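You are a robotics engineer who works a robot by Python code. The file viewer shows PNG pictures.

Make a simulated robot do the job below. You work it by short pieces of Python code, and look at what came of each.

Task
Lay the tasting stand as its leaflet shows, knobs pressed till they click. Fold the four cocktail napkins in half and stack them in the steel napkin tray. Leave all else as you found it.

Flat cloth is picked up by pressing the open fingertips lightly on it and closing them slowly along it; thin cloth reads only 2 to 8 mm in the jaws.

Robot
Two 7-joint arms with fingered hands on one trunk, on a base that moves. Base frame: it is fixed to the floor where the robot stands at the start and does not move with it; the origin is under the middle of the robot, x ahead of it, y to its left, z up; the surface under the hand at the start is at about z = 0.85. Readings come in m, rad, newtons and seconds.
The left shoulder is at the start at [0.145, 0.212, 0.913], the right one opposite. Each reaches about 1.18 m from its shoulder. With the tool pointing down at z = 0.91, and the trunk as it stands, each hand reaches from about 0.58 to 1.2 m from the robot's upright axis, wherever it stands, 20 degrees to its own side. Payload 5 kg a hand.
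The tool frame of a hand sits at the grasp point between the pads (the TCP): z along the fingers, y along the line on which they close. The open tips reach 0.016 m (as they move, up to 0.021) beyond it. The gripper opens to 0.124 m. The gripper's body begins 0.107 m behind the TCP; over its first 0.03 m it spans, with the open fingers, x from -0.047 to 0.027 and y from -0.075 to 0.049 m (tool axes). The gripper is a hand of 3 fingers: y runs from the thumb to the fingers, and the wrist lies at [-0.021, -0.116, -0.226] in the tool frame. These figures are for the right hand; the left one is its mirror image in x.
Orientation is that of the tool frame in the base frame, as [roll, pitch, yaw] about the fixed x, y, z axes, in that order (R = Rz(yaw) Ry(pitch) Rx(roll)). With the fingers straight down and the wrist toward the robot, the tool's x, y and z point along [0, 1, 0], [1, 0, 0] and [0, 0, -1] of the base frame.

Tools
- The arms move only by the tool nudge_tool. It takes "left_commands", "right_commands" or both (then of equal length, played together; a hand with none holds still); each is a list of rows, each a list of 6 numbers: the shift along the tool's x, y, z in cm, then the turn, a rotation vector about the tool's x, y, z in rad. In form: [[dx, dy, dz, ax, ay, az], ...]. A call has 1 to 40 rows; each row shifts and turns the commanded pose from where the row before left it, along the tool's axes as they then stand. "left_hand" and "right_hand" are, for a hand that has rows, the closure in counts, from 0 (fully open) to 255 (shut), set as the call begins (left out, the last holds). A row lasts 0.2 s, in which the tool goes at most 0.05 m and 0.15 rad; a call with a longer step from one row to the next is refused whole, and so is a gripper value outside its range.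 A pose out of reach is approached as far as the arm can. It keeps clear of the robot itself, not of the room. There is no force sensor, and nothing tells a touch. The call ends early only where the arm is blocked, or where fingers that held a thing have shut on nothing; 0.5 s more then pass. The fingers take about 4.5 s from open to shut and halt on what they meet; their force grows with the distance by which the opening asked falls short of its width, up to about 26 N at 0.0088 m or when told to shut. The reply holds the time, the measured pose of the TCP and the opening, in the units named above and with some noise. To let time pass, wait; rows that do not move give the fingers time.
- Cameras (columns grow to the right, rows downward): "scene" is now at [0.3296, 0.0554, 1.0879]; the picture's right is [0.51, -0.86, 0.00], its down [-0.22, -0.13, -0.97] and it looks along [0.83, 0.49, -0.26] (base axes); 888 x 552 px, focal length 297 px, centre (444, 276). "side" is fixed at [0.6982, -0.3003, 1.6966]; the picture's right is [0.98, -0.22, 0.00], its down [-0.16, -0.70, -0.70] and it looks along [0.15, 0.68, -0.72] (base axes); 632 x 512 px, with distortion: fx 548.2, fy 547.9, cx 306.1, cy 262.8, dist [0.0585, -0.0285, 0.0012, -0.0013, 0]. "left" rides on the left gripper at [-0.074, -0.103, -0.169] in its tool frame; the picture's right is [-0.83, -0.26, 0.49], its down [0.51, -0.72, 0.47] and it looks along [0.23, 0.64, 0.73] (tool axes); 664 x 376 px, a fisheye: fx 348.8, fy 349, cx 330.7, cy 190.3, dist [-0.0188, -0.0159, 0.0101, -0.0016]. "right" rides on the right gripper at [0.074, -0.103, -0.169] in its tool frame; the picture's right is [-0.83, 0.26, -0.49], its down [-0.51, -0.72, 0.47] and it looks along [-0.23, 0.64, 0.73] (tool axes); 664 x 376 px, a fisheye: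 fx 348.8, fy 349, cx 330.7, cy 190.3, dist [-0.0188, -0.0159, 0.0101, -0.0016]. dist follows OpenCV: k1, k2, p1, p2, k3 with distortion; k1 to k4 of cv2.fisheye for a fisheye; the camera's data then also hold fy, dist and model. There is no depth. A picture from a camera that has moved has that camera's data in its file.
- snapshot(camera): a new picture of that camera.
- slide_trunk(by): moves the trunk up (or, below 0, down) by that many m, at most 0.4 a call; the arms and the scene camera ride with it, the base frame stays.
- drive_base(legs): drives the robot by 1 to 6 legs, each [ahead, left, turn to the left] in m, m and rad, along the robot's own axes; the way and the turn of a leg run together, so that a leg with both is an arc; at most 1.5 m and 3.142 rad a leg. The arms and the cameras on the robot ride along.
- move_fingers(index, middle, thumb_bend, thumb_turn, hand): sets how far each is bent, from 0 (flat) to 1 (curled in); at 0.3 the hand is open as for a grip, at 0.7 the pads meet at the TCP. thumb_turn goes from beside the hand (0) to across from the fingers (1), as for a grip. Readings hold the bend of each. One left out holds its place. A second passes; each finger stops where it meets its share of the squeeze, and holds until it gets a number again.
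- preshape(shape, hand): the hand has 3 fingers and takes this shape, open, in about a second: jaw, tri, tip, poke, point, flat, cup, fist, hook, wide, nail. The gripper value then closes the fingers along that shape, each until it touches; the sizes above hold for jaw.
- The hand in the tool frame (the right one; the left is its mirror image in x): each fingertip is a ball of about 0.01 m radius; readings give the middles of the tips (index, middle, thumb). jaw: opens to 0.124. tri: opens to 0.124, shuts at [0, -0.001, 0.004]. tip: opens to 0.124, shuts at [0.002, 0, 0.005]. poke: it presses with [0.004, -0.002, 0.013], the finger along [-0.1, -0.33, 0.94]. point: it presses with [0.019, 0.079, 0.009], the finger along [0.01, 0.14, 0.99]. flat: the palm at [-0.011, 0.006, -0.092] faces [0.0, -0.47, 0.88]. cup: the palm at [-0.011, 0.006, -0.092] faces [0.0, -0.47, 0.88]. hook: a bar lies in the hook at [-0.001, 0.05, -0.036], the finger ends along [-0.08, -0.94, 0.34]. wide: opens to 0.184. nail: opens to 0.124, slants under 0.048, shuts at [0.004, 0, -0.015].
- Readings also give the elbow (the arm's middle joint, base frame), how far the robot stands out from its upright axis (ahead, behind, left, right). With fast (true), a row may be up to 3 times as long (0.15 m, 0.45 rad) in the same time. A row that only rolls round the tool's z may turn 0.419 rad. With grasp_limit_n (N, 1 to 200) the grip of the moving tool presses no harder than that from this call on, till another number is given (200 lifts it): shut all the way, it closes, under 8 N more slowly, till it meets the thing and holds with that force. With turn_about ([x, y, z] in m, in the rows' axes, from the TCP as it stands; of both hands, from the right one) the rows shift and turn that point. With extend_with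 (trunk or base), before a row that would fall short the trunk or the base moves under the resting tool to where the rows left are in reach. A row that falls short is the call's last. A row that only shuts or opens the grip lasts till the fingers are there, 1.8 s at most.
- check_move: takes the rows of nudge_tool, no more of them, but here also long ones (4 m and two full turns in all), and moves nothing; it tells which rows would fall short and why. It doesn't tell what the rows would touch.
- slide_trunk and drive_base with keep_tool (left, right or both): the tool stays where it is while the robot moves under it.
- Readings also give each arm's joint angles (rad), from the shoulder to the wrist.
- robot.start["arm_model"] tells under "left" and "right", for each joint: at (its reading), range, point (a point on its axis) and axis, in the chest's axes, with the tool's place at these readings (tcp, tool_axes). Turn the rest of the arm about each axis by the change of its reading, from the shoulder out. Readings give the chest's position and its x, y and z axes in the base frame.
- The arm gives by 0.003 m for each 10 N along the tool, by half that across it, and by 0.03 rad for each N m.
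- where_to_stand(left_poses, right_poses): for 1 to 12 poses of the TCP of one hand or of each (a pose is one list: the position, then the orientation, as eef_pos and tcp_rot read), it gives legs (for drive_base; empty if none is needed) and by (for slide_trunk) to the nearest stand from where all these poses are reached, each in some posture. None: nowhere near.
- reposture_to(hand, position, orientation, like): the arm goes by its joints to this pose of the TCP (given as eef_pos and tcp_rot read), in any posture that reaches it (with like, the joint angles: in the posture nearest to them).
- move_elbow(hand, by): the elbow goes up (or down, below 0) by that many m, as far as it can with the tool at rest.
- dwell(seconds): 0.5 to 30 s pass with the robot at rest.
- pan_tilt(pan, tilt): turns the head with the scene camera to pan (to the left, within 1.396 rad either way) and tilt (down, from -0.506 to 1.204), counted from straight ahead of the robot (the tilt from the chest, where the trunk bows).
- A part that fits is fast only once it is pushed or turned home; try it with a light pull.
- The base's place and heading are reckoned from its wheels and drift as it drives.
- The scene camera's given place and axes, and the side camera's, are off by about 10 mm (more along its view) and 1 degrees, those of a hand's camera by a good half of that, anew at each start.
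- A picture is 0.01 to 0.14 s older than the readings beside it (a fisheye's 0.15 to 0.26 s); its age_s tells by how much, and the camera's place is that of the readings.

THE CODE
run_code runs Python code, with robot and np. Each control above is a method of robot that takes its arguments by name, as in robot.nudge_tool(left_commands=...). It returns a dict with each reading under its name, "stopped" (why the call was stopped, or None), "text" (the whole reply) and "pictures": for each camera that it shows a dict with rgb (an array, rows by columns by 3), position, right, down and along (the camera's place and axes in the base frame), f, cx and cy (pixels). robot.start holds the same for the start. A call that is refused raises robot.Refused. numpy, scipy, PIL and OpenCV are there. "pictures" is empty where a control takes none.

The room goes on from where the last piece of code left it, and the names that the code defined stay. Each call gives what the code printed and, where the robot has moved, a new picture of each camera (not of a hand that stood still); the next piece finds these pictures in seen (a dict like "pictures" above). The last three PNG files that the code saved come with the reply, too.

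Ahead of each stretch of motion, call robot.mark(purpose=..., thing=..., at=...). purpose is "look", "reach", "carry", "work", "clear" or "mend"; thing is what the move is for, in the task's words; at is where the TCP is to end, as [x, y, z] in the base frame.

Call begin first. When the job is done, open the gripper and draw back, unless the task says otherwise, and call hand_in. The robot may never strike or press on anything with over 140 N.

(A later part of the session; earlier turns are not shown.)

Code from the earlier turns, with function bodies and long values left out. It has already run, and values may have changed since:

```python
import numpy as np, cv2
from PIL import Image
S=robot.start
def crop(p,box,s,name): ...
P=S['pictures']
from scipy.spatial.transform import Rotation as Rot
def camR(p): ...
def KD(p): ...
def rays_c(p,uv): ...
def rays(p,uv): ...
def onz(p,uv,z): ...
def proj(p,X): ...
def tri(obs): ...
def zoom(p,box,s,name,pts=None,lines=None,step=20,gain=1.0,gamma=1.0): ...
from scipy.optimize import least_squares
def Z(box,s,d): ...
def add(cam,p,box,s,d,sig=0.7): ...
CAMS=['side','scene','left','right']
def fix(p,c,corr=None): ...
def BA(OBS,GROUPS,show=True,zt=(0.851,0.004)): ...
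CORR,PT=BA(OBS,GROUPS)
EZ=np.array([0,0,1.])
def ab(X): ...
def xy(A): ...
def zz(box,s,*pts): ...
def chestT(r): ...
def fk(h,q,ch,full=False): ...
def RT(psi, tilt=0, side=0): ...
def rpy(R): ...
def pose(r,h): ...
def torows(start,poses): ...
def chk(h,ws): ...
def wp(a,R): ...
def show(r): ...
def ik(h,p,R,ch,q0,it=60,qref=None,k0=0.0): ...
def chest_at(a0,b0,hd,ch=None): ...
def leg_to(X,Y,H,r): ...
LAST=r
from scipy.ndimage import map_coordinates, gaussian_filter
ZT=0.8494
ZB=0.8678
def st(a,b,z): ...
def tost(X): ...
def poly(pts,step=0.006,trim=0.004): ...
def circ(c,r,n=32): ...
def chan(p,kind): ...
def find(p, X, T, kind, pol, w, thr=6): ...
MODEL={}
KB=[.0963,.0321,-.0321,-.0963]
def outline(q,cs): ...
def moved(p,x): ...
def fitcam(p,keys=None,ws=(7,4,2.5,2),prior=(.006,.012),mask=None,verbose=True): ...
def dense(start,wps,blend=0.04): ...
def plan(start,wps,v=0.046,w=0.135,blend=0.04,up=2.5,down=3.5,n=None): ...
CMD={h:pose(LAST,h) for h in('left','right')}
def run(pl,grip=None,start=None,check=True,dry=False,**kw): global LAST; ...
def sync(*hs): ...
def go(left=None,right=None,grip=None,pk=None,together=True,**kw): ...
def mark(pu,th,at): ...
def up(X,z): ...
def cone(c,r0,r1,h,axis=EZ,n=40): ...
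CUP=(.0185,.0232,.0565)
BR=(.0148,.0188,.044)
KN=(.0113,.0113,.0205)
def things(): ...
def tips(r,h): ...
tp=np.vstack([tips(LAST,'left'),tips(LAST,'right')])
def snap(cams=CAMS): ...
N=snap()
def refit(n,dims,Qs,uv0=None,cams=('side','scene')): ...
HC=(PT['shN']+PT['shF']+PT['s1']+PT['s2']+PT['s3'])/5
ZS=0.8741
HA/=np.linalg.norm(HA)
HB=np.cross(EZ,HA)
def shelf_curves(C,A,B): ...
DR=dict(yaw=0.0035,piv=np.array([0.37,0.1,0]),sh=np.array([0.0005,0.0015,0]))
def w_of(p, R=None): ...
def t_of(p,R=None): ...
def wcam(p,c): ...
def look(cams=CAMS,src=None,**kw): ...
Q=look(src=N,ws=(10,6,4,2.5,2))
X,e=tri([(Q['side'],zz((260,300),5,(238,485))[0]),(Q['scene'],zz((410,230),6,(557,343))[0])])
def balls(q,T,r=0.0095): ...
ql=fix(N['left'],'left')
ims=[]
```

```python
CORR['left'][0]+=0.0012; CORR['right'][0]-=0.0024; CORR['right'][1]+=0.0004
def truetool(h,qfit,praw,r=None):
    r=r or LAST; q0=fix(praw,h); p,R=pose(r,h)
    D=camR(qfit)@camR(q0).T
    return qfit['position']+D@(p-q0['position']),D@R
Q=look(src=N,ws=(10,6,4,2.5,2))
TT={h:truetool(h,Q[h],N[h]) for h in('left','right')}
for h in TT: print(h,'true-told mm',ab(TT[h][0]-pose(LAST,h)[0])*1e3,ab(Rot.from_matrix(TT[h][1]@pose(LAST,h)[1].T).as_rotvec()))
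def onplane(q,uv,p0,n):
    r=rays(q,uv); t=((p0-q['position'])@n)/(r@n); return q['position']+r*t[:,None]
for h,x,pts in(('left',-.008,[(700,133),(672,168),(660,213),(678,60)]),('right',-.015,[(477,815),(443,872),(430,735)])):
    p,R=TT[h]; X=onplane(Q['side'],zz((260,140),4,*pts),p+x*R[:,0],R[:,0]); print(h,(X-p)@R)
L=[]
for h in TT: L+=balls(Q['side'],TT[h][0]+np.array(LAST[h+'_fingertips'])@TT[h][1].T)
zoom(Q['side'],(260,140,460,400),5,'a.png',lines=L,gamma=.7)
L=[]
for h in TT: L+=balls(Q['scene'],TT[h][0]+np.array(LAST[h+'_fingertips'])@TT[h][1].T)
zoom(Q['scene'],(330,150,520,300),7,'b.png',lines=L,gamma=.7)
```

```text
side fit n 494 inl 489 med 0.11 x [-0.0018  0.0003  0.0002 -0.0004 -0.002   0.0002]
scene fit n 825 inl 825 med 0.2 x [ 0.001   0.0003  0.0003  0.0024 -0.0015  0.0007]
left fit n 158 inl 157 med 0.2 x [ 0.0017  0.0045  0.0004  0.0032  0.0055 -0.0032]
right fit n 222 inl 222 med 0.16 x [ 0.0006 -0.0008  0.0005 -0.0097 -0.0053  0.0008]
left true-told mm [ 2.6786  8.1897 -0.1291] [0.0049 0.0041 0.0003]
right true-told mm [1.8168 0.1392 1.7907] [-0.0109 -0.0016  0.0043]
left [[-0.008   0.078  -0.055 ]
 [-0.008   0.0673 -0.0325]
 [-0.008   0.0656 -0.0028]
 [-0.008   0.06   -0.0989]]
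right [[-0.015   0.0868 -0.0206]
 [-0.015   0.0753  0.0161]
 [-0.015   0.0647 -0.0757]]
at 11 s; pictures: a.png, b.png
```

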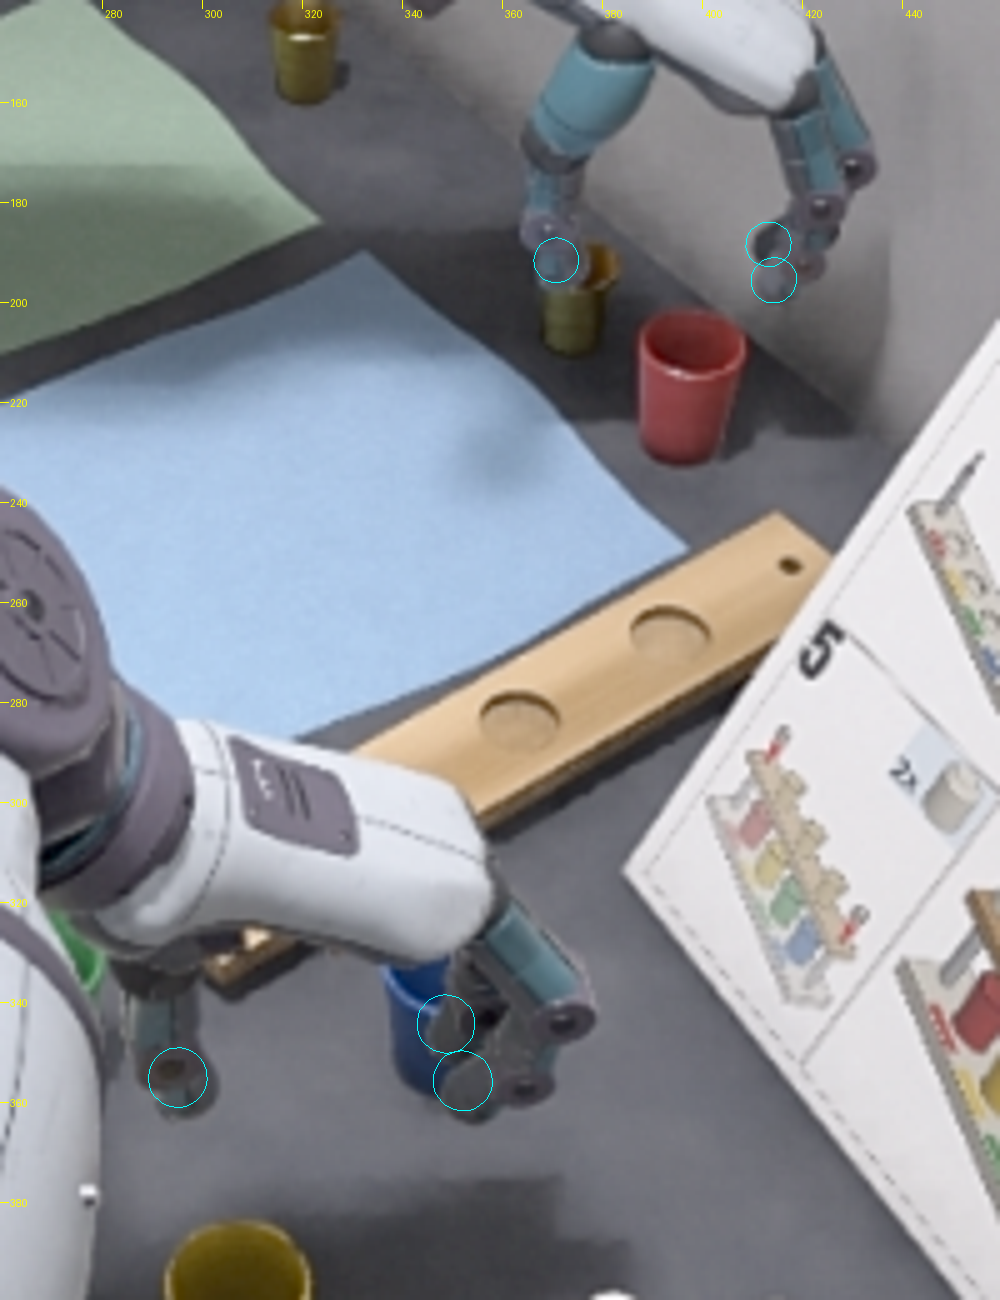

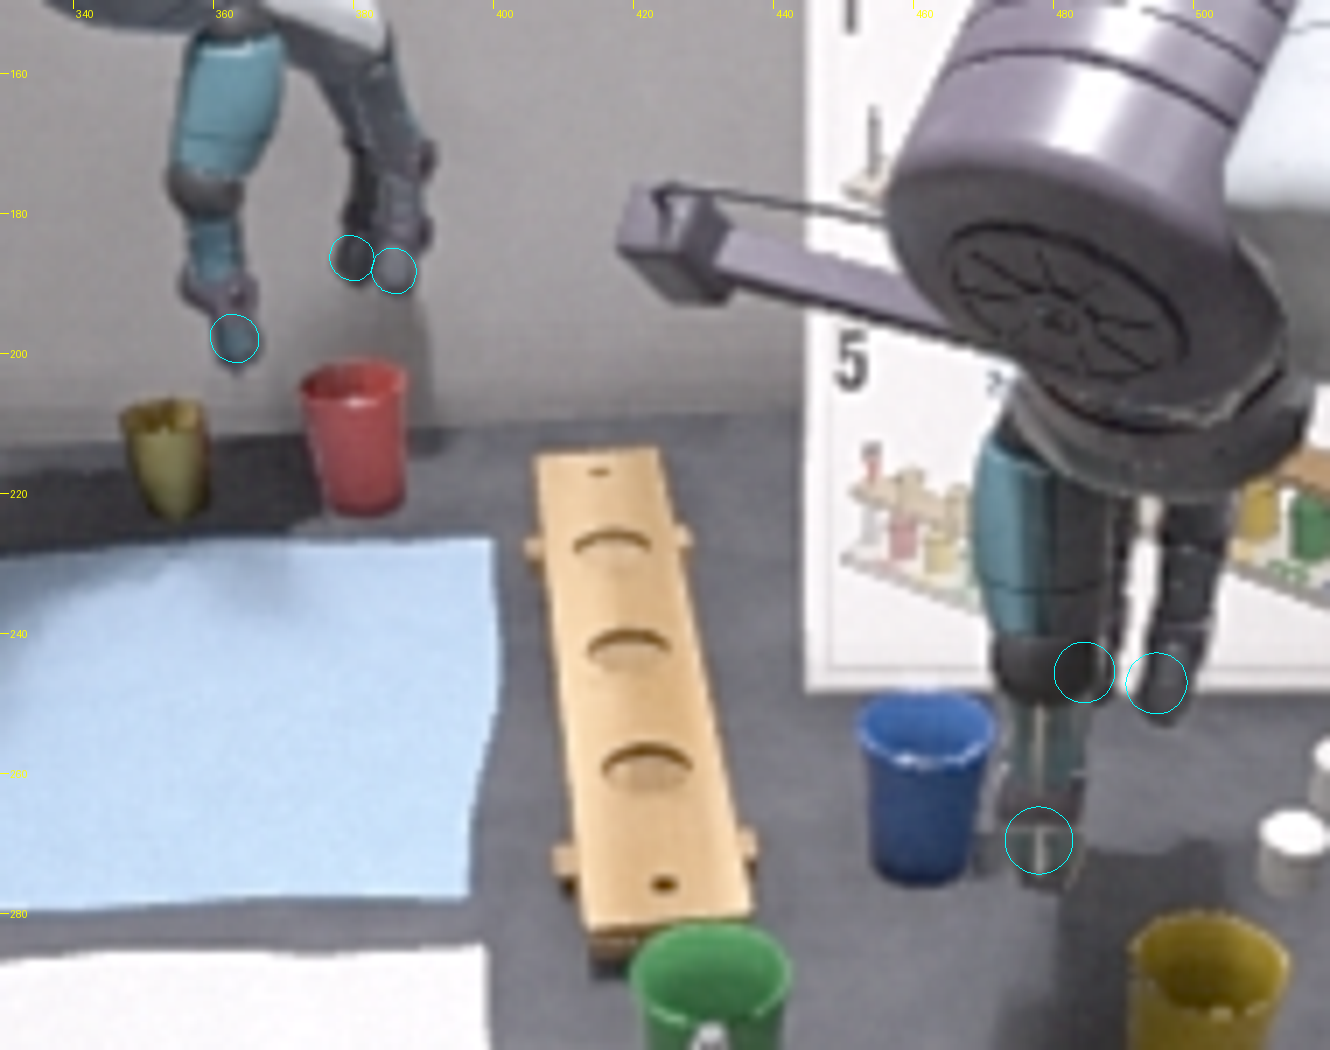

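```python
CORR['left'][2]-=0.0035; CORR['right'][2]-=0.003
Q=look(src=N,ws=(10,6,4,2.5,2))
TT={h:truetool(h,Q[h],N[h]) for h in('left','right')}
OFF={h:TT[h][0]-pose(LAST,h)[0] for h in TT}; print({h:ab(OFF[h])*1e3 for h in OFF})
sync()
SX={'left':1,'right':-1}
def gp(h,X,z,R,dx=0.002):  # told TCP that puts a round thing at X between the three tips
    return up(X,z)-R@np.array([SX[h]*dx,-0.001,0])-OFF[h]
RL=RT(-52); RR=RT(0)
gl=gp('left',PT['red'],.892,RL); gr=gp('right',PT['yellow'],.892,RR)
mark('reach','yellow cup and red cup',gr)
r=go(left=[(gl+[0,0,.045],RL),(gl,RL)],right=[(gr+[0,0,.05],RR),(gr,RR)],grip={'left':122,'right':110},pk=dict(blend=.015,v=.03))
```

```text
side fit n 494 inl 489 med 0.11 x [-0.0018  0.0003  0.0002 -0.0004 -0.002   0.0002]
scene fit n 825 inl 825 med 0.2 x [ 0.001   0.0003  0.0003  0.0024 -0.0015  0.0007]
left fit n 158 inl 157 med 0.2 x [ 0.004   0.0046 -0.0021  0.0034  0.0054 -0.0031]
right fit n 222 inl 222 med 0.16 x [ 0.0024 -0.0016 -0.0017 -0.0098 -0.0053  0.0008]
{'left': array([ 4.9292,  7.5673, -2.6454]), 'right': array([ 3.2694, -1.322 , -0.3505])}
left n 8 t 13.2 at [1.2064 0.1533 0.8946] err mm [ 0.3 -0.6 -0. ] rot [ 0.    -0.001  0.006] gap 0.064 elbow [0.75 0.42 1.2 ] q [-0.866, 2.159, 1.127, 0.906, 2.192, -0.805, -0.604]
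right n 8 t 13.2 at [ 0.7927 -0.1156  0.8919] err mm [ 0.7 -0.1 -0.5] rot [ 0.002 -0.     0.007] gap 0.071 elbow [ 0.36 -0.45  1.15] q [2.101, 0.36, -1.649, 1.812, 0.99, -1.096, 1.011]
at 13 s; pictures: scene, right, left, side
```

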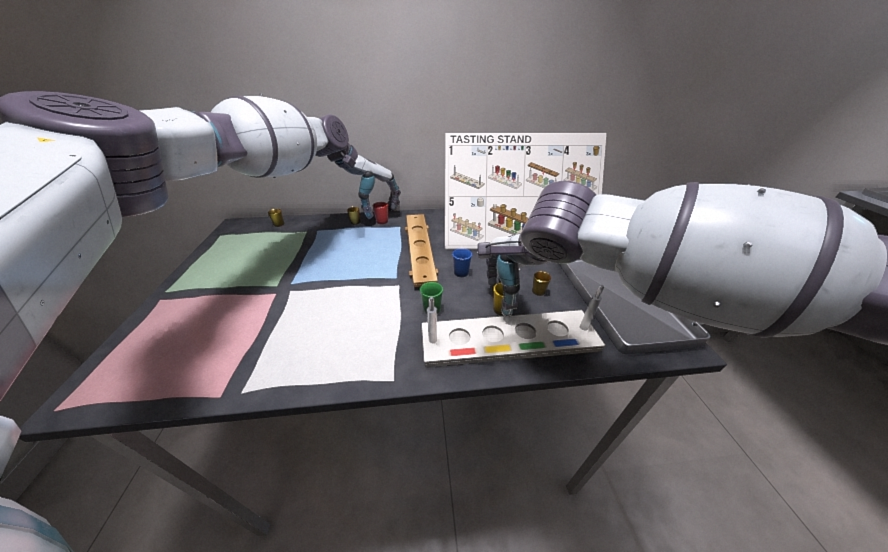

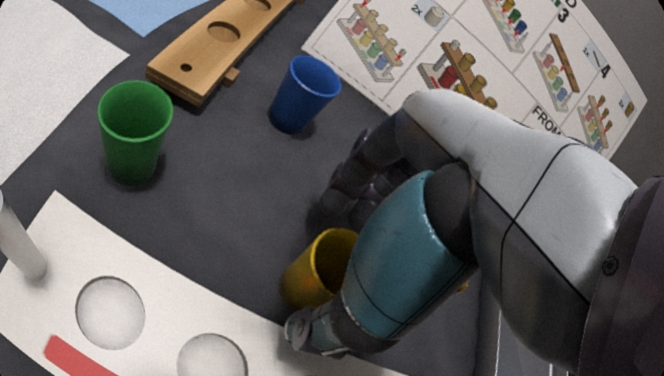

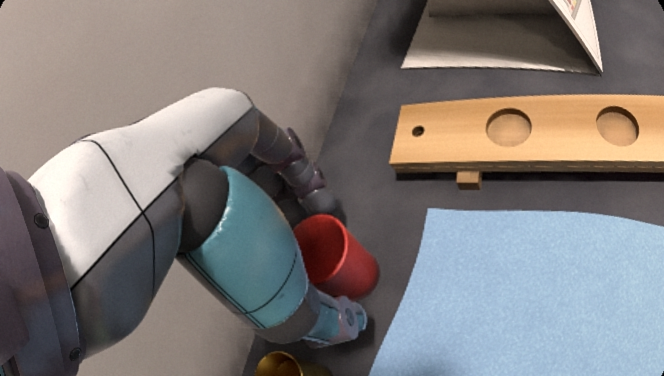

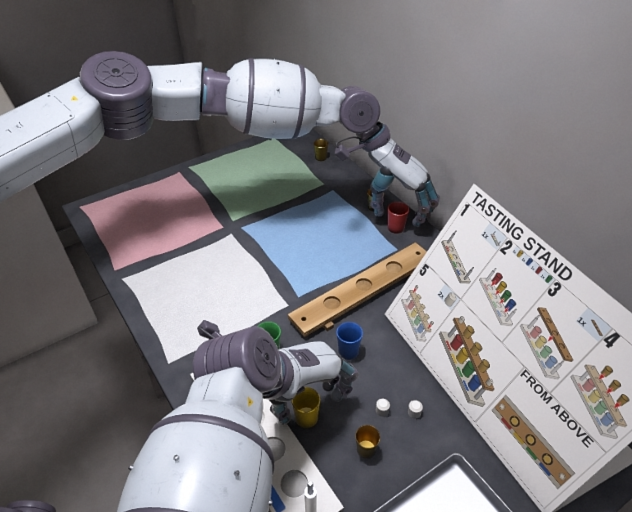

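```python
def upd(cams=CAMS,src=None,**kw):
    global Q,N
    N=src or snap(cams); Q=look(cams,src=N,**({'ws':(10,6,4,2.5,2)}|kw))
    for h in('left','right'):
        if h in Q:
            TT[h]=truetool(h,Q[h],N[h]); OFF[h]=TT[h][0]-pose(LAST,h)[0]
            print(h,'true',ab(TT[h][0]),'off mm',np.round(ab(OFF[h])*1e3,1),'rot',ab(Rot.from_matrix(TT[h][1]@pose(LAST,h)[1].T).as_rotvec()))
upd()
for h,n in(('left','red'),('right','yellow')): print(h,'cup bottom in tool',(up(PT[n],ZT)-TT[h][0])@TT[h][1])
def ttips(h): return TT[h][0]+np.array(LAST[h+'_fingertips'])@TT[h][1].T
def panel(items,name):
    ims=[np.array(i) for i in items]; H=max(i.shape[0] for i in ims)
    Image.fromarray(np.hstack([np.pad(i,((0,H-i.shape[0]),(0,6),(0,0))) for i in ims])).save(name)
def around(q,X,half,s,lines=(),pts=None,gamma=.7,bl=None):
    u,v=proj(q,X)[0].round().astype(int)
    L=[proj(q,l) for l in lines]+(balls(q,bl) if bl is not None else [])
    return zoom(q,(u-half,v-half,u+half,v+half),s,'/tmp/t.png',lines=L,pts=None if pts is None else proj(q,pts),gamma=gamma)
for h,n,f in(('left','red','a.png'),('right','yellow','b.png')):
    panel([around(Q[c],TT[h][0],hf,s,things(),bl=ttips(h)) for c,hf,s in((h,90,3),('scene',33,8),('side',45,6))],f)
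```

```text
side fit n 581 inl 577 med 0.12 x [-0.002   0.0004  0.0009 -0.0009 -0.002   0.0001]
scene fit n 804 inl 803 med 0.18 x [ 0.0015  0.0001 -0.      0.0027 -0.0015  0.0009]
left fit n 154 inl 146 med 0.2 x [ 0.0037  0.0054 -0.0016  0.0036  0.0038 -0.0039]
right fit n 235 inl 234 med 0.2 x [ 0.0016 -0.0014 -0.0006 -0.0081 -0.0068 -0.003 ]
left true [1.2114 0.1616 0.8925] off mm [ 5.1  8.3 -2.1] rot [ 0.0047  0.0024 -0.0004]
right true [ 0.7954 -0.1167  0.8924] off mm [ 2.7 -1.2  0.5] rot [-0.0099 -0.0036  0.0005]
left cup bottom in tool [ 0.0015 -0.001   0.0431]
right cup bottom in tool [-0.0017 -0.0013  0.043 ]
at 13 s; pictures: a.png, t.png, b.png
```

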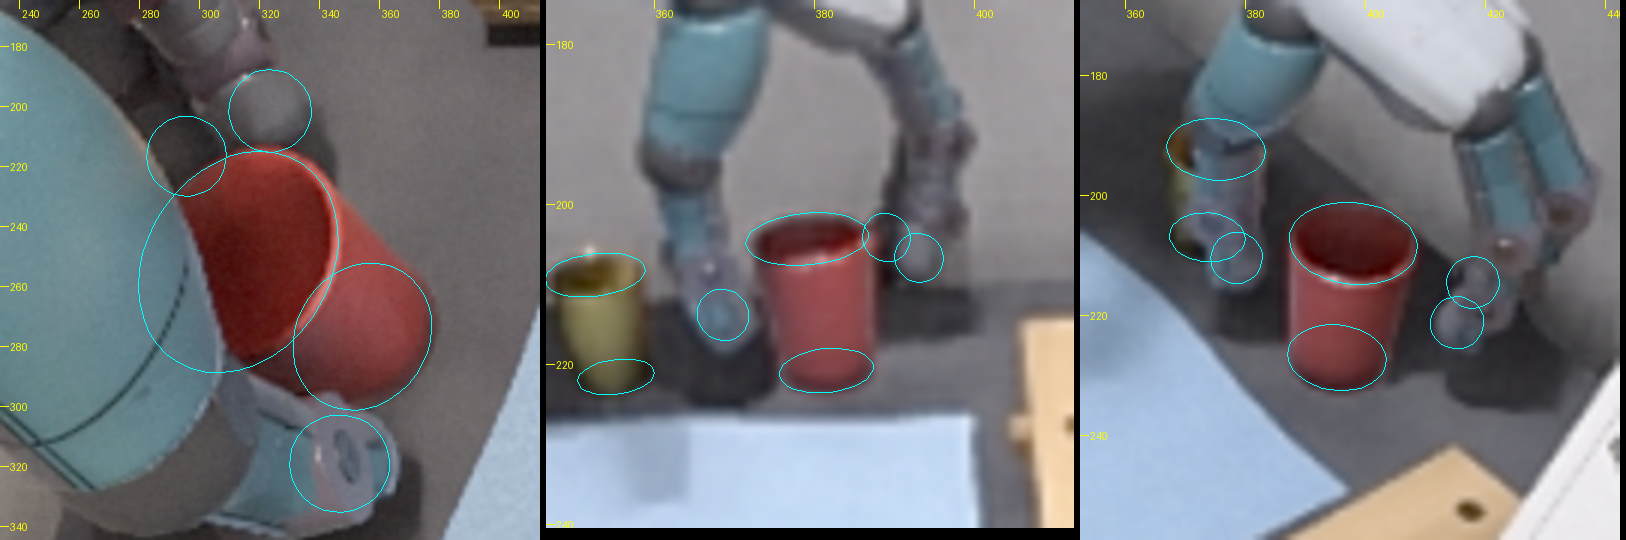

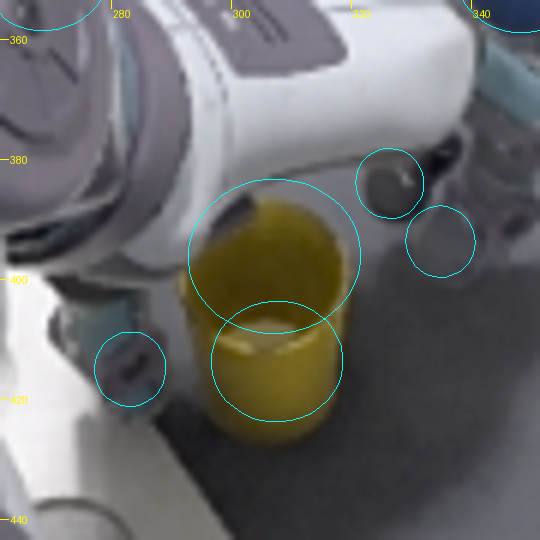

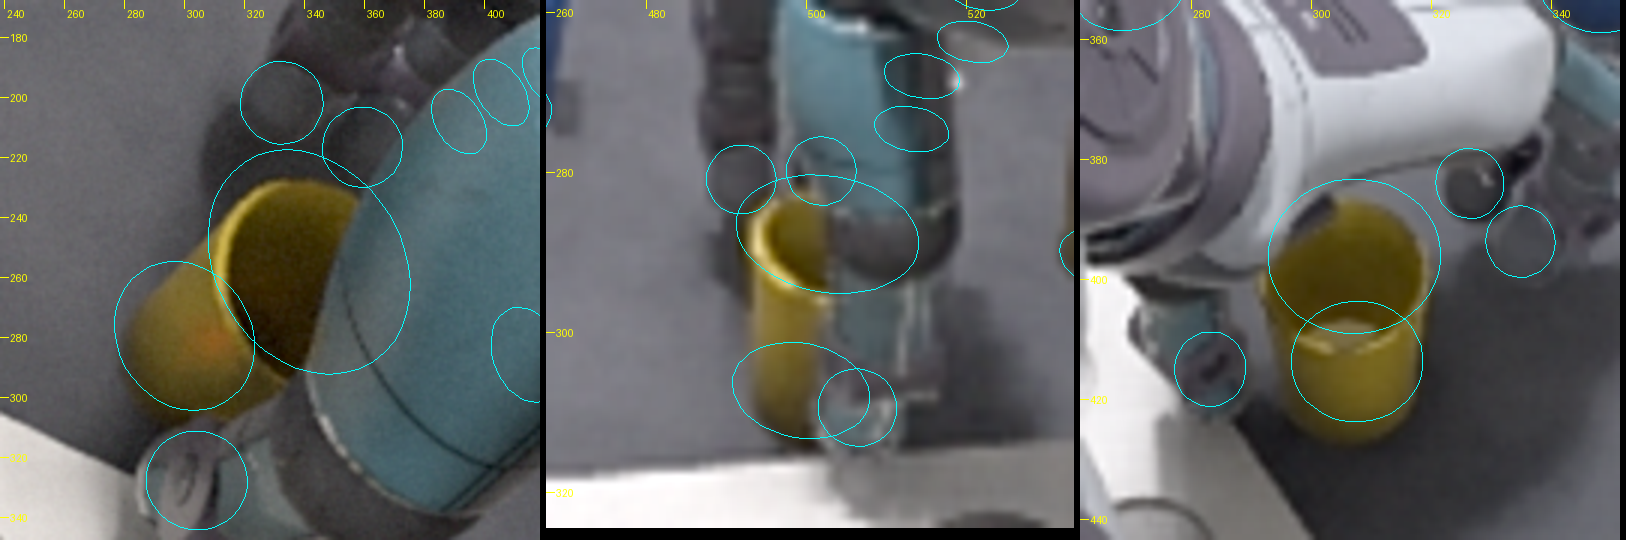

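```python
COL={'yellow':lambda f:(f[...,0]+f[...,1])/2-f[...,2],'red':lambda f:f[...,0]-(f[...,1]+f[...,2])/2,'green':lambda f:f[...,1]-np.maximum(f[...,0],f[...,2]),
     'blue':lambda f:f[...,2]-f[...,1],'brass':lambda f:(f[...,0]+f[...,1])/2-f[...,2]}
def chan(p,kind):
    k='_'+kind
    if k not in p:
        f=p['rgb'].astype(float)
        if kind in COL: g=COL[kind](f)/(f.max(2)+25)*150
        else: g=f.mean(2) if kind=='v' else (f.max(2)-f.min(2))*1.5
        p[k]=gaussian_filter(g,0.6)
    return p[k]
def sil(q,dims,c,Rm):
    # silhouette points and tangents of a cone, in its own frame
    r0,r1,h=dims; o=Rm.T@(q['position']-c); t=np.linspace(0,2*np.pi,48,endpoint=False)
    d=np.c_[np.cos(t),np.sin(t),0*t]; tt=np.c_[-np.sin(t),np.cos(t),0*t]; n=d-np.array([0,0,(r1-r0)/h])
    face=((o-r0*d)*n).sum(1)>0
    X=[r0*d[face],(r1*d+[0,0,h])[~face]]; T=[tt[face],tt[~face]]
    ph=np.arctan2(o[1],o[0]); cs=(r0+o[2]*(r1-r0)/h)/np.hypot(o[0],o[1])
    if abs(cs)<1:
        for sg in(1,-1):
            a=ph+sg*np.arccos(cs); e=np.array([np.cos(a),np.sin(a),0]); s=np.linspace(.08,.92,12)[:,None]
            A=r0*e; B=r1*e+[0,0,h]; X.append(A+(B-A)*s); T.append(np.tile(sg*(B-A)/np.linalg.norm(B-A),(12,1)))
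    return np.vstack(X),np.vstack(T)
def fitcup(kind,dims,c0,cams,R0=np.eye(3),sig=(.01,.01,.001,.01,.01),ws=(5,3,2,2),thr=8,Qs=None,pol=1):
    Qs=Qs or Q; x=np.zeros(5); sig=np.array(sig)
    def ps(x):
        Rm=Rot.from_rotvec([x[3],x[4],0]).as_matrix()@R0; piv=c0+R0[:,2]*dims[2]*.65
        return piv+x[:3]-Rm[:,2]*dims[2]*.65,Rm
    for w in ws:
        c,Rm=ps(x); D=[]
        for k in cams:
            X,T=sil(Qs[k],dims,c,Rm); u,n,ok=find(Qs[k],c+X@Rm.T,T@Rm.T,kind,pol,w*(2 if k in('left','right') else 1),thr)
            if ok.any(): D.append((k,X[ok],u[ok],n[ok]))
        def f(x):
            c,Rm=ps(x); return np.concatenate([((proj(Qs[k],c+X@Rm.T)-u)*n).sum(1)/(1.0 if k in('left','right') else .6) for k,X,u,n in D]+[x/sig])
        x=least_squares(f,x,loss='cauchy',x_scale=.003).x
    c,Rm=ps(x); e=f(x)[:-5]; i=0; inf=[]
    for k,X,u,n in D: inf.append((k,len(X),int((abs(e[i:i+len(X)])<1.5).sum()))); i+=len(X)
    print(kind,'bottom',ab(c),'axis',ab(Rm[:,2]),inf)
    return c,Rm
c,Rm=fitcup('red',CUP,up(PT['red'],ZT),['left','scene','side']); PT['red']=up(c,.9058)
c,Rm=fitcup('yellow',CUP,up(PT['yellow'],ZT)+xy((-.005,-.003,0)),['right','scene','side']); PT['yellow']=up(c,.9058)
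def around(q,X,half,s,lines=(),pts=None,gamma=.7,bl=None):
    u,v=proj(q,X)[0].round().astype(int)
    L=[proj(q,l) for l in lines]+(balls(q,bl) if bl is not None else [])
    return zoom(q,(u-half,v-half,u+half,v+half),s,'/tmp/t.bmp',lines=L,pts=None if pts is None else proj(q,pts),gamma=gamma)
def view(h,X,lines,f='a.png',bl=None,cams=None):
    panel([around(Q[c],X,hf,s,lines,bl=bl) for c,hf,s in(cams or ((h,90,3),('scene',33,8),('side',45,6)))],f)
view('right',TT['right'][0],things())
gr=gp('right',PT['yellow'],.892,RR); print('shift',ab(gr-CMD['right'][0]))
mark('reach','yellow cup and red cup',gr)
r=go(right=[(gr,RR)],pk=dict(up=1,down=1))
Z1=[CMD['left']]; 
r=run({'left':[CMD['left']],'right':[CMD['right']]},grip={'left':255,'right':255},grasp_limit_n=9,check=False)
print(r['left_fingertips'],r['right_fingertips'])
```

```text
red bottom [1.2112 0.1626 0.8501] axis [-0.0033 -0.0121  0.9999] [('left', 53, 50), ('scene', 68, 55), ('side', 72, 69)]
yellow bottom [ 0.7893 -0.1236  0.8489] axis [0.0125 0.0265 0.9996] [('right', 38, 36), ('scene', 25, 25), ('side', 58, 55)]
shift [-0.0044 -0.005  -0.0008]
right n 2 t 13.8 at [ 0.7886 -0.1211  0.8916] err mm [ 1.  -0.6  0.1] rot [ 0.002 -0.002  0.007] gap 0.071 elbow [ 0.36 -0.45  1.15] q [2.1, 0.374, -1.649, 1.824, 0.988, -1.094, 1.009]
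left n 1 t 16.1 at [1.2062 0.1538 0.8946] err mm [ 0.1 -0.1 -0. ] rot [ 0.001 -0.002  0.008] gap 0.0334 elbow [0.75 0.42 1.2 ] q [-0.866, 2.159, 1.127, 0.906, 2.192, -0.805, -0.604]
right n 1 t 16.1 at [ 0.7886 -0.1205  0.8916] err mm [ 1.  -0.   0.1] rot [ 0.002 -0.     0.007] gap 0.0324 elbow [ 0.36 -0.45  1.15] q [2.1, 0.372, -1.649, 1.824, 0.988, -1.096, 1.009]
[[-0.0087, 0.0241, 0.0048], [0.0161, 0.0241, 0.0037], [0.0002, -0.0321, 0.0038]] [[0.0092, 0.0245, 0.0056], [-0.0158, 0.0214, 0.0046], [-0.0001, -0.0316, 0.0038]]
at 16 s; pictures: scene, right, left, side, a.png
```

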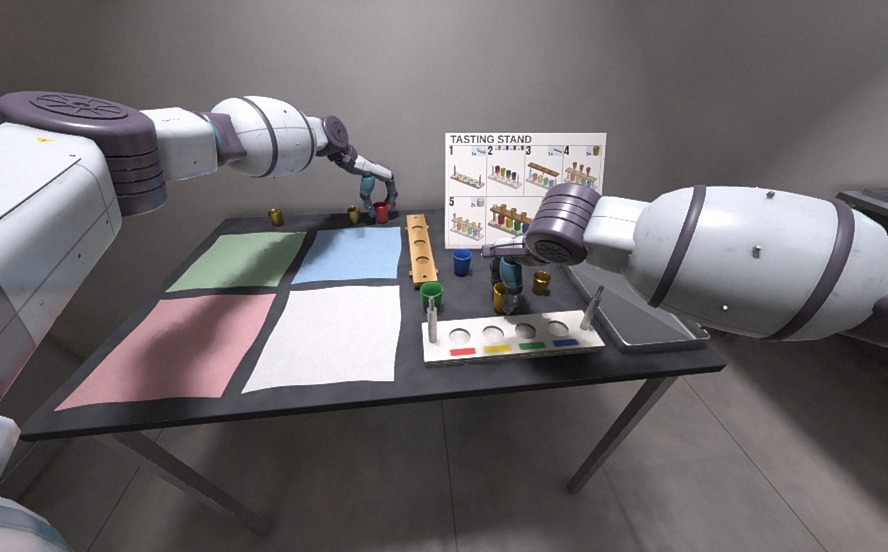

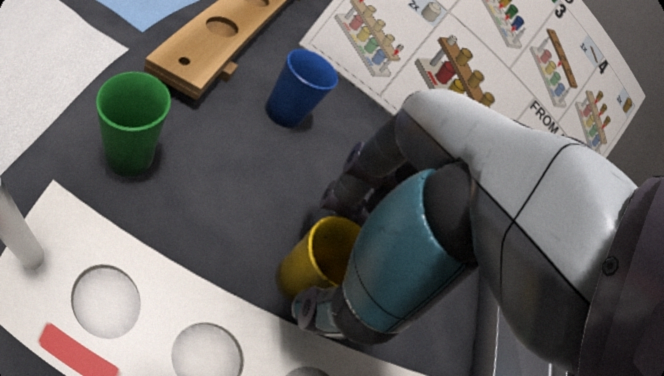

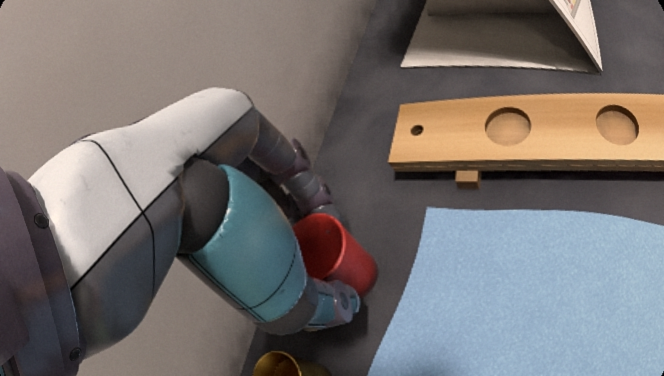

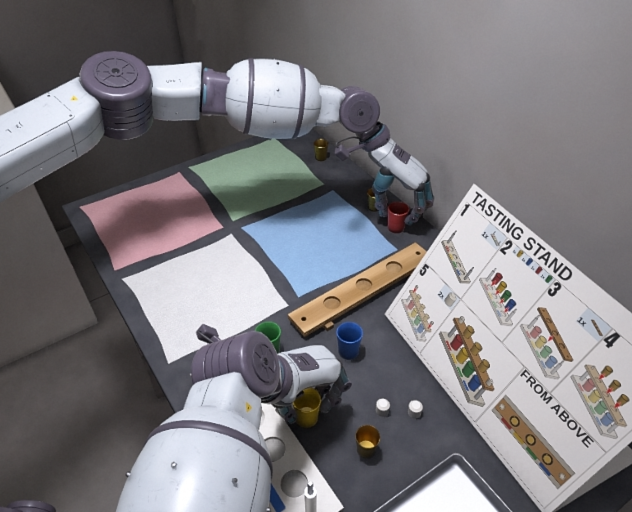

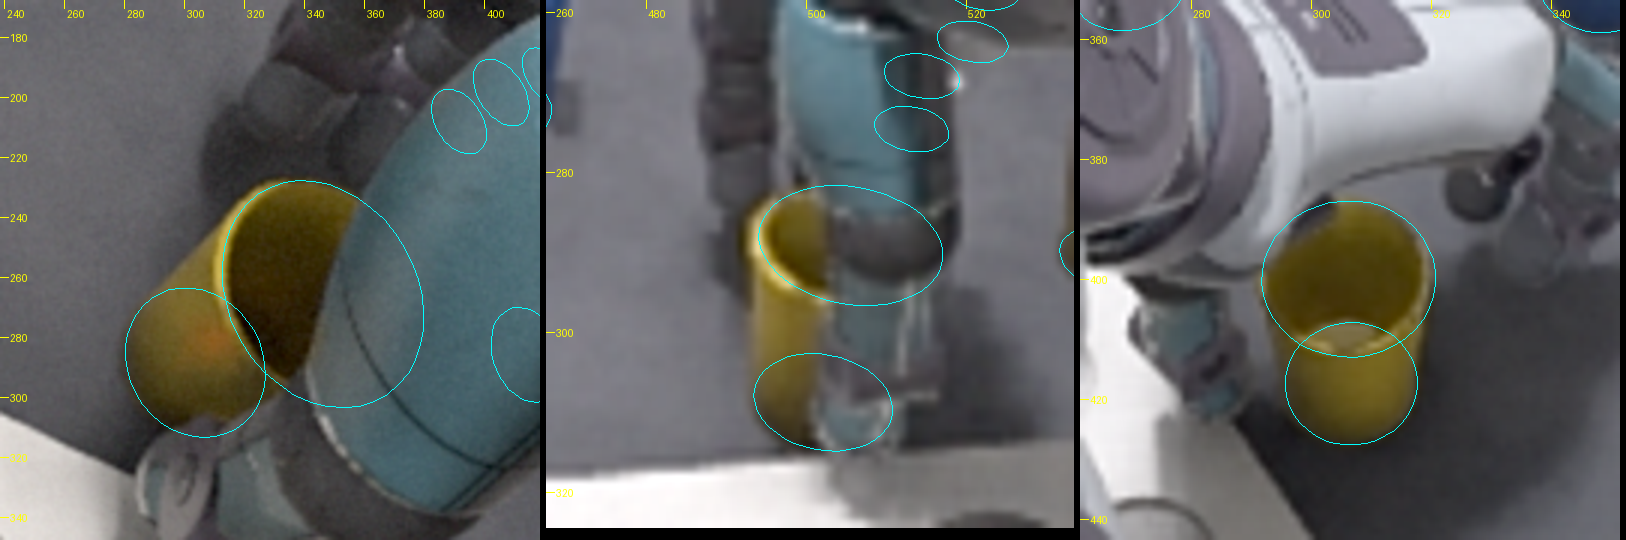

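```python
upd()
HELD={}
def hold(h,kind,dims,c0,cams=None,R0=np.eye(3),**kw):
    c,Rm=fitcup(kind,dims,c0,cams or [h,'scene','side'],R0=R0,**kw)
    HELD[h]=(kind,dims,(c-TT[h][0])@TT[h][1],TT[h][1].T@Rm); print(' in tool',HELD[h][2],HELD[h][3][:,2]); return c,Rm
hold('left','red',CUP,up(PT['red'],ZT),sig=(.01,.01,.0005,.01,.01))
hold('right','yellow',CUP,up(PT['yellow'],ZT),sig=(.01,.01,.0005,.01,.01))
def put(h,X,R): return X-R@HELD[h][2]-OFF[h]
KP={n:st(.0035,b,ZB) for n,b in zip(('red','yellow','green','blue'),KB)}
sync()
RR=RT(1); t=put('right',up(KP['yellow'],.876),RR)
mark('carry','yellow cup and red cup',t)
pr=plan(CMD['right'],[(CMD['right'][0]+[0,0,.045],CMD['right'][1]),(t+[0,0,.018],RR),(t,RR)],v=.03,blend=.02)
pl=plan(CMD['left'],[(CMD['left'][0]+xy((-.01,0,.08)),CMD['left'][1]),(xy((.95,.27,1.03)),RT(-25))],blend=.05)
r=run({'left':pl,'right':pr})
```

```text
side fit n 592 inl 586 med 0.12 x [-0.0021  0.0004  0.0009 -0.0008 -0.0021  0.0001]
scene fit n 809 inl 807 med 0.18 x [ 0.0015  0.0001 -0.      0.0027 -0.0014  0.0009]
left fit n 152 inl 145 med 0.2 x [ 0.0033  0.0047 -0.0027  0.0045  0.0028 -0.0035]
right fit n 244 inl 243 med 0.2 x [ 0.0017 -0.0019 -0.002  -0.0068 -0.0064 -0.0031]
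left true [1.2109 0.1617 0.8915] off mm [ 4.7  7.9 -3.1] rot [0.0051 0.0011 0.    ]
right true [ 0.7912 -0.122   0.8906] off mm [ 2.6 -1.5 -1. ] rot [-0.0085 -0.0037  0.0004]
red bottom [1.2112 0.1629 0.8506] axis [-0.0065 -0.0032  1.    ] [('left', 41, 39), ('scene', 63, 51), ('side', 69, 68)]
 in tool [ 0.0007 -0.0006  0.0409] [-0.0027 -0.0056 -1.    ]
yellow bottom [ 0.7895 -0.1235  0.8493] axis [0.0287 0.0209 0.9994] [('right', 38, 35), ('scene', 40, 39), ('side', 56, 55)]
 in tool [-0.0012 -0.0019  0.0413] [ 0.0141  0.0329 -0.9994]
left n 11 t 18.8 at [0.9505 0.2711 1.0311] err mm [0.5 1.1 1.1] rot [ 0.    -0.004 -0.003] gap 0.0344 elbow [0.57 0.66 1.15] q [-0.147, 1.494, 0.942, 1.963, 1.299, -1.239, 0.506]
right n 11 t 18.8 at [ 0.7076 -0.0793  0.9181] err mm [-0.2  0.5 -0.2] rot [ 0.004  0.004 -0.002] gap 0.0324 elbow [ 0.34 -0.47  1.17] q [2.14, 0.419, -1.641, 2.059, 0.969, -1.204, 1.164]
at 19 s; pictures: scene, right, left, side
```

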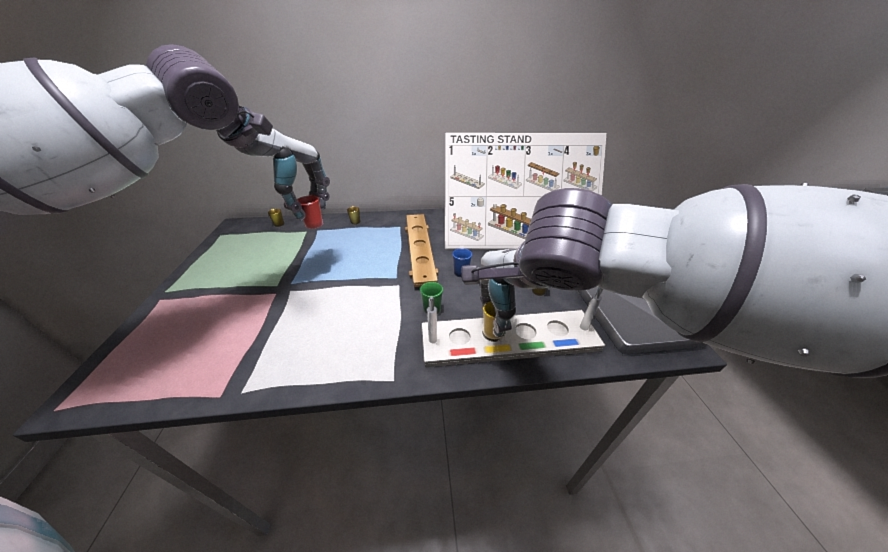

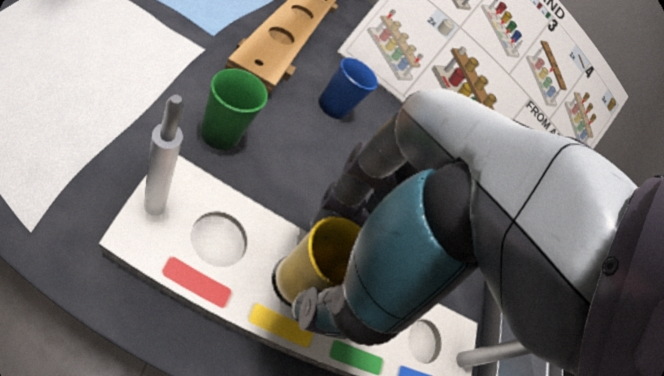

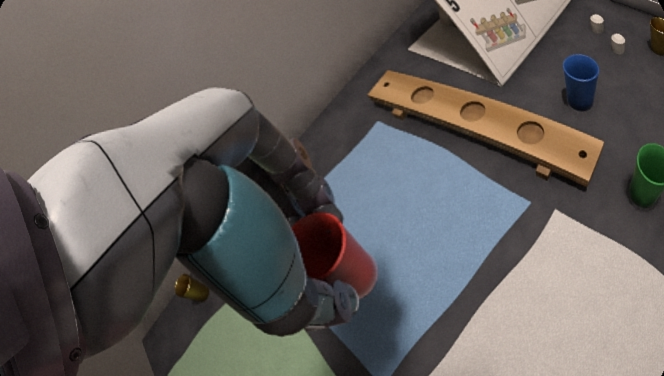

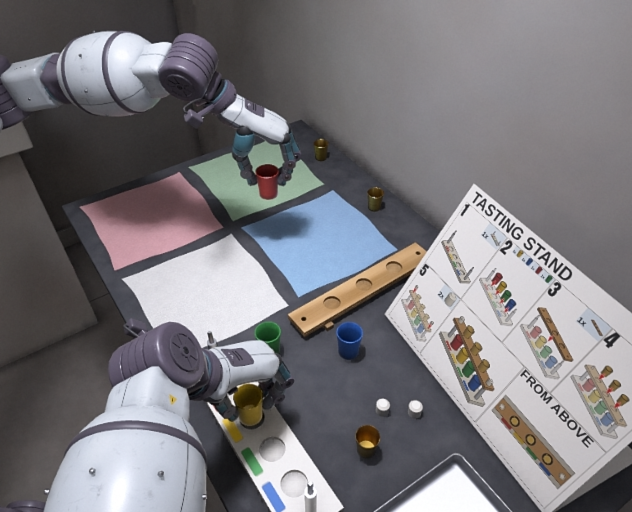

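```python
def heldnow(h,cams=None,sig=(.003,.003,.0015,.02,.02),**kw):
    kind,dims,c,Rm=HELD[h]; c0=TT[h][0]+TT[h][1]@c; R0=TT[h][1]@Rm
    print('predicted',ab(c0))
    return hold(h,kind,dims,c0,cams,R0=R0,sig=sig,**kw)
upd(['side','scene','right'])
c,Rm=heldnow('right'); print('to pocket',tost(KP['yellow'])-tost(c))
view('right',c+[0,0,.02],cone(c,*CUP,axis=Rm[:,2])+cone(KP['yellow'],.0208,.0208,0)[:1],cams=(('right',70,4),('scene',28,10),('side',35,8)))
```

```text
side fit n 662 inl 661 med 0.14 x [-0.0014  0.0001 -0.0006  0.0002 -0.0019  0.0005]
scene fit n 803 inl 802 med 0.19 x [ 0.0014  0.      0.0001  0.0026 -0.0014  0.0008]
right fit n 347 inl 344 med 0.29 x [ 0.0022 -0.0017 -0.0039 -0.0034 -0.0048 -0.0027]
right true [ 0.7106 -0.0804  0.9149] off mm [ 3.1 -1.1 -3.2] rot [-0.0048 -0.0034  0.0008]
predicted [ 0.7088 -0.0817  0.8737]
yellow bottom [ 0.7092 -0.0841  0.8761] axis [-0.0081  0.0307  0.9995] [('right', 16, 8), ('scene', 29, 29), ('side', 72, 72)]
 in tool [-0.0037 -0.0015  0.0388] [ 0.03   -0.0079 -0.9995]
to pocket [-0.0006  0.0016 -0.0083]
at 19 s; pictures: a.png
```

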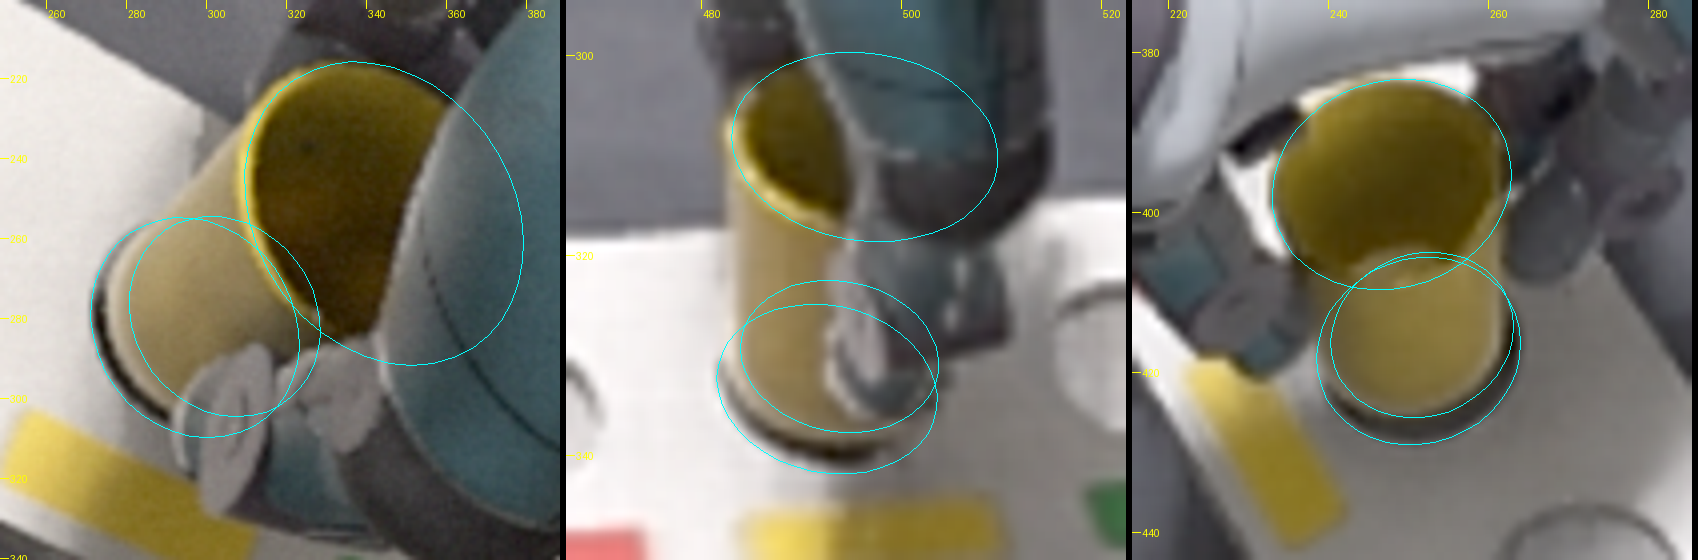

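```python
def still(h): return [CMD[h]]
def grip(**g):
    lim=g.pop('lim',None); kw={} if lim is None else {'grasp_limit_n':lim}
    r=run({h:still(h) for h in g},grip=g,check=False,**kw)
    for h in g: print(h,r[h+'_fingertips'])
    return r
t=CMD['right'][0]+xy((0,0,-.0135))
mark('carry','yellow cup',t)
r=go(right=[(t,CMD['right'][1])],pk=dict(v=.006,up=1,down=2))
mark('clear','yellow cup',t+[0,0,.05])
r=grip(right=118)
RR=RT(-5); gb=gp('right',PT['blue'],.892,RR)
mark('reach','blue cup',gb+[0,0,.045])
r=go(right=[(up(t,.975),CMD['right'][1]),(up(gb,.975),RR),(gb+[0,0,.045],RR)],pk=dict(blend=.03))
```

```text
right n 4 t 20.0 at [ 0.7077 -0.0796  0.9057] err mm [-0.1  0.1  0.9] rot [ 0.004  0.004 -0.002] gap 0.0328 elbow [ 0.34 -0.47  1.16] q [2.121, 0.419, -1.649, 2.056, 0.944, -1.199, 1.168]
right n 1 t 21.5 at [ 0.7075 -0.0794  0.9047] err mm [-0.3  0.4 -0.1] rot [ 0.004  0.004 -0.002] gap 0.066 elbow [ 0.34 -0.47  1.16] q [2.121, 0.419, -1.649, 2.058, 0.942, -1.199, 1.168]
right [[0.0094, 0.0415, 0.0049], [-0.0161, 0.0432, 0.0046], [-0.0001, -0.0453, 0.0045]]
right n 10 t 24.0 at [ 0.9237 -0.0494  0.9398] err mm [ 0.3 -0.1 -0.4] rot [ 0.003 -0.002 -0.003] gap 0.0664 elbow [ 0.46 -0.34  1.17] q [2.143, 0.052, -1.599, 1.405, 1.07, -1.138, 0.976]
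at 24 s; pictures: scene, right, side
```

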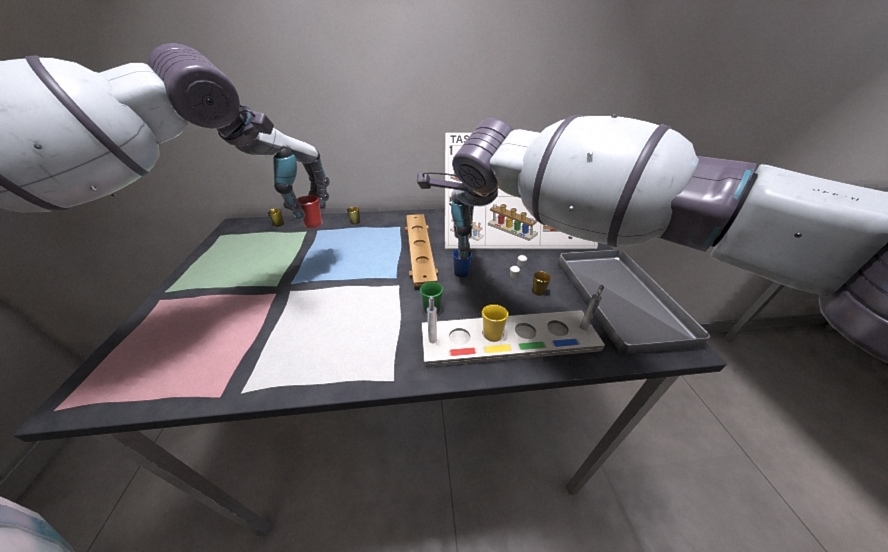

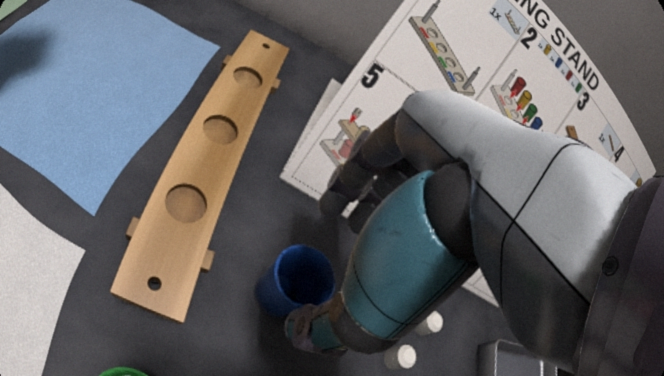

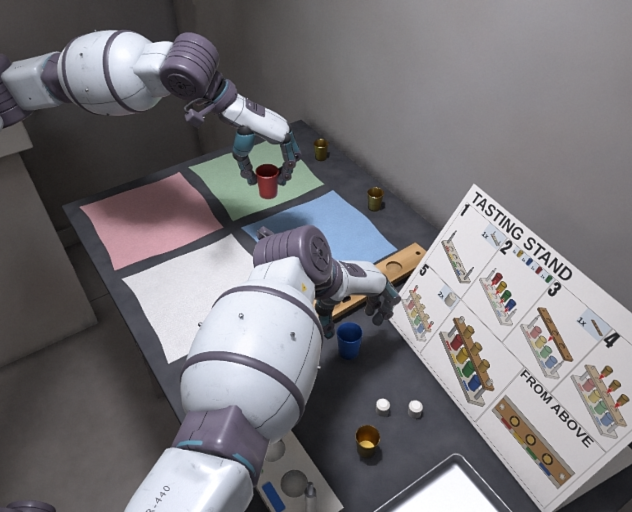

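```python
MODEL.pop('k2')
upd(['side','scene','right'])
ZP=.862
cy,Ry=fitcup('yellow',CUP,up(KP['yellow'],ZP),['scene'],sig=(.001,.001,.003,.01,.01))
c,Rm=fitcup('blue',CUP,up(PT['blue'],ZT),['right','scene','side'],sig=(.01,.01,.0005,.003,.003)); print('was',ab(PT['blue']))
panel([around(Q['scene'],up(KP['yellow'],.89),30,9,cone(up(KP['yellow'],ZP),*CUP)),around(Q['right'],up(PT['blue'],.88),60,4.5,cone(c,*CUP),gamma=.6),around(Q['side'],up(PT['blue'],.88),30,9,cone(c,*CUP))],'a.png')
if np.linalg.norm((c-PT['blue'])[:2])<.003:
    PT['blue']=up(c,.9058); sync('right')
    gb=gp('right',PT['blue'],.892,RR); mark('reach','blue cup',gb)
    r=go(right=[(gb,RR)],pk=dict(v=.025,up=1.5,down=2.5))
    r=grip(right=255)
```

```text
side fit n 417 inl 415 med 0.11 x [-0.0017  0.0005  0.0008 -0.0009 -0.0018  0.0002]
scene fit n 811 inl 810 med 0.19 x [ 0.0014 -0.0002  0.0001  0.0028 -0.0014  0.0007]
right fit n 264 inl 263 med 0.21 x [ 0.0052 -0.0049 -0.0017 -0.0002  0.0026  0.0003]
right true [ 0.9275 -0.0525  0.9378] off mm [ 3.8 -3.1 -2. ] rot [0.0007 0.0025 0.0038]
yellow bottom [ 0.7086 -0.0823  0.8694] axis [ 0.0034 -0.0023  1.    ] [('scene', 66, 57)]
blue bottom [ 0.9257 -0.0528  0.8493] axis [-0.0004  0.0024  1.    ] [('right', 42, 31), ('scene', 59, 59), ('side', 72, 68)]
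was [ 0.9253 -0.0523  0.9058]
right n 4 t 25.2 at [ 0.9227 -0.0483  0.8939] err mm [-0.4 -0.5 -0.1] rot [-0.004  0.007 -0.001] gap 0.0664 elbow [ 0.46 -0.34  1.15] q [2.101, 0.044, -1.639, 1.395, 1.028, -1.108, 0.995]
right n 1 t 27.2 at [ 0.9227 -0.0484  0.8939] err mm [-0.4 -0.6 -0.1] rot [-0.004  0.007 -0.003] gap 0.0332 elbow [ 0.46 -0.34  1.15] q [2.101, 0.044, -1.639, 1.396, 1.028, -1.108, 0.995]
right [[0.0087, 0.0237, 0.0043], [-0.016, 0.0227, 0.0053], [0.0003, -0.0318, 0.0036]]
at 27 s; pictures: scene, right, side, a.png
```

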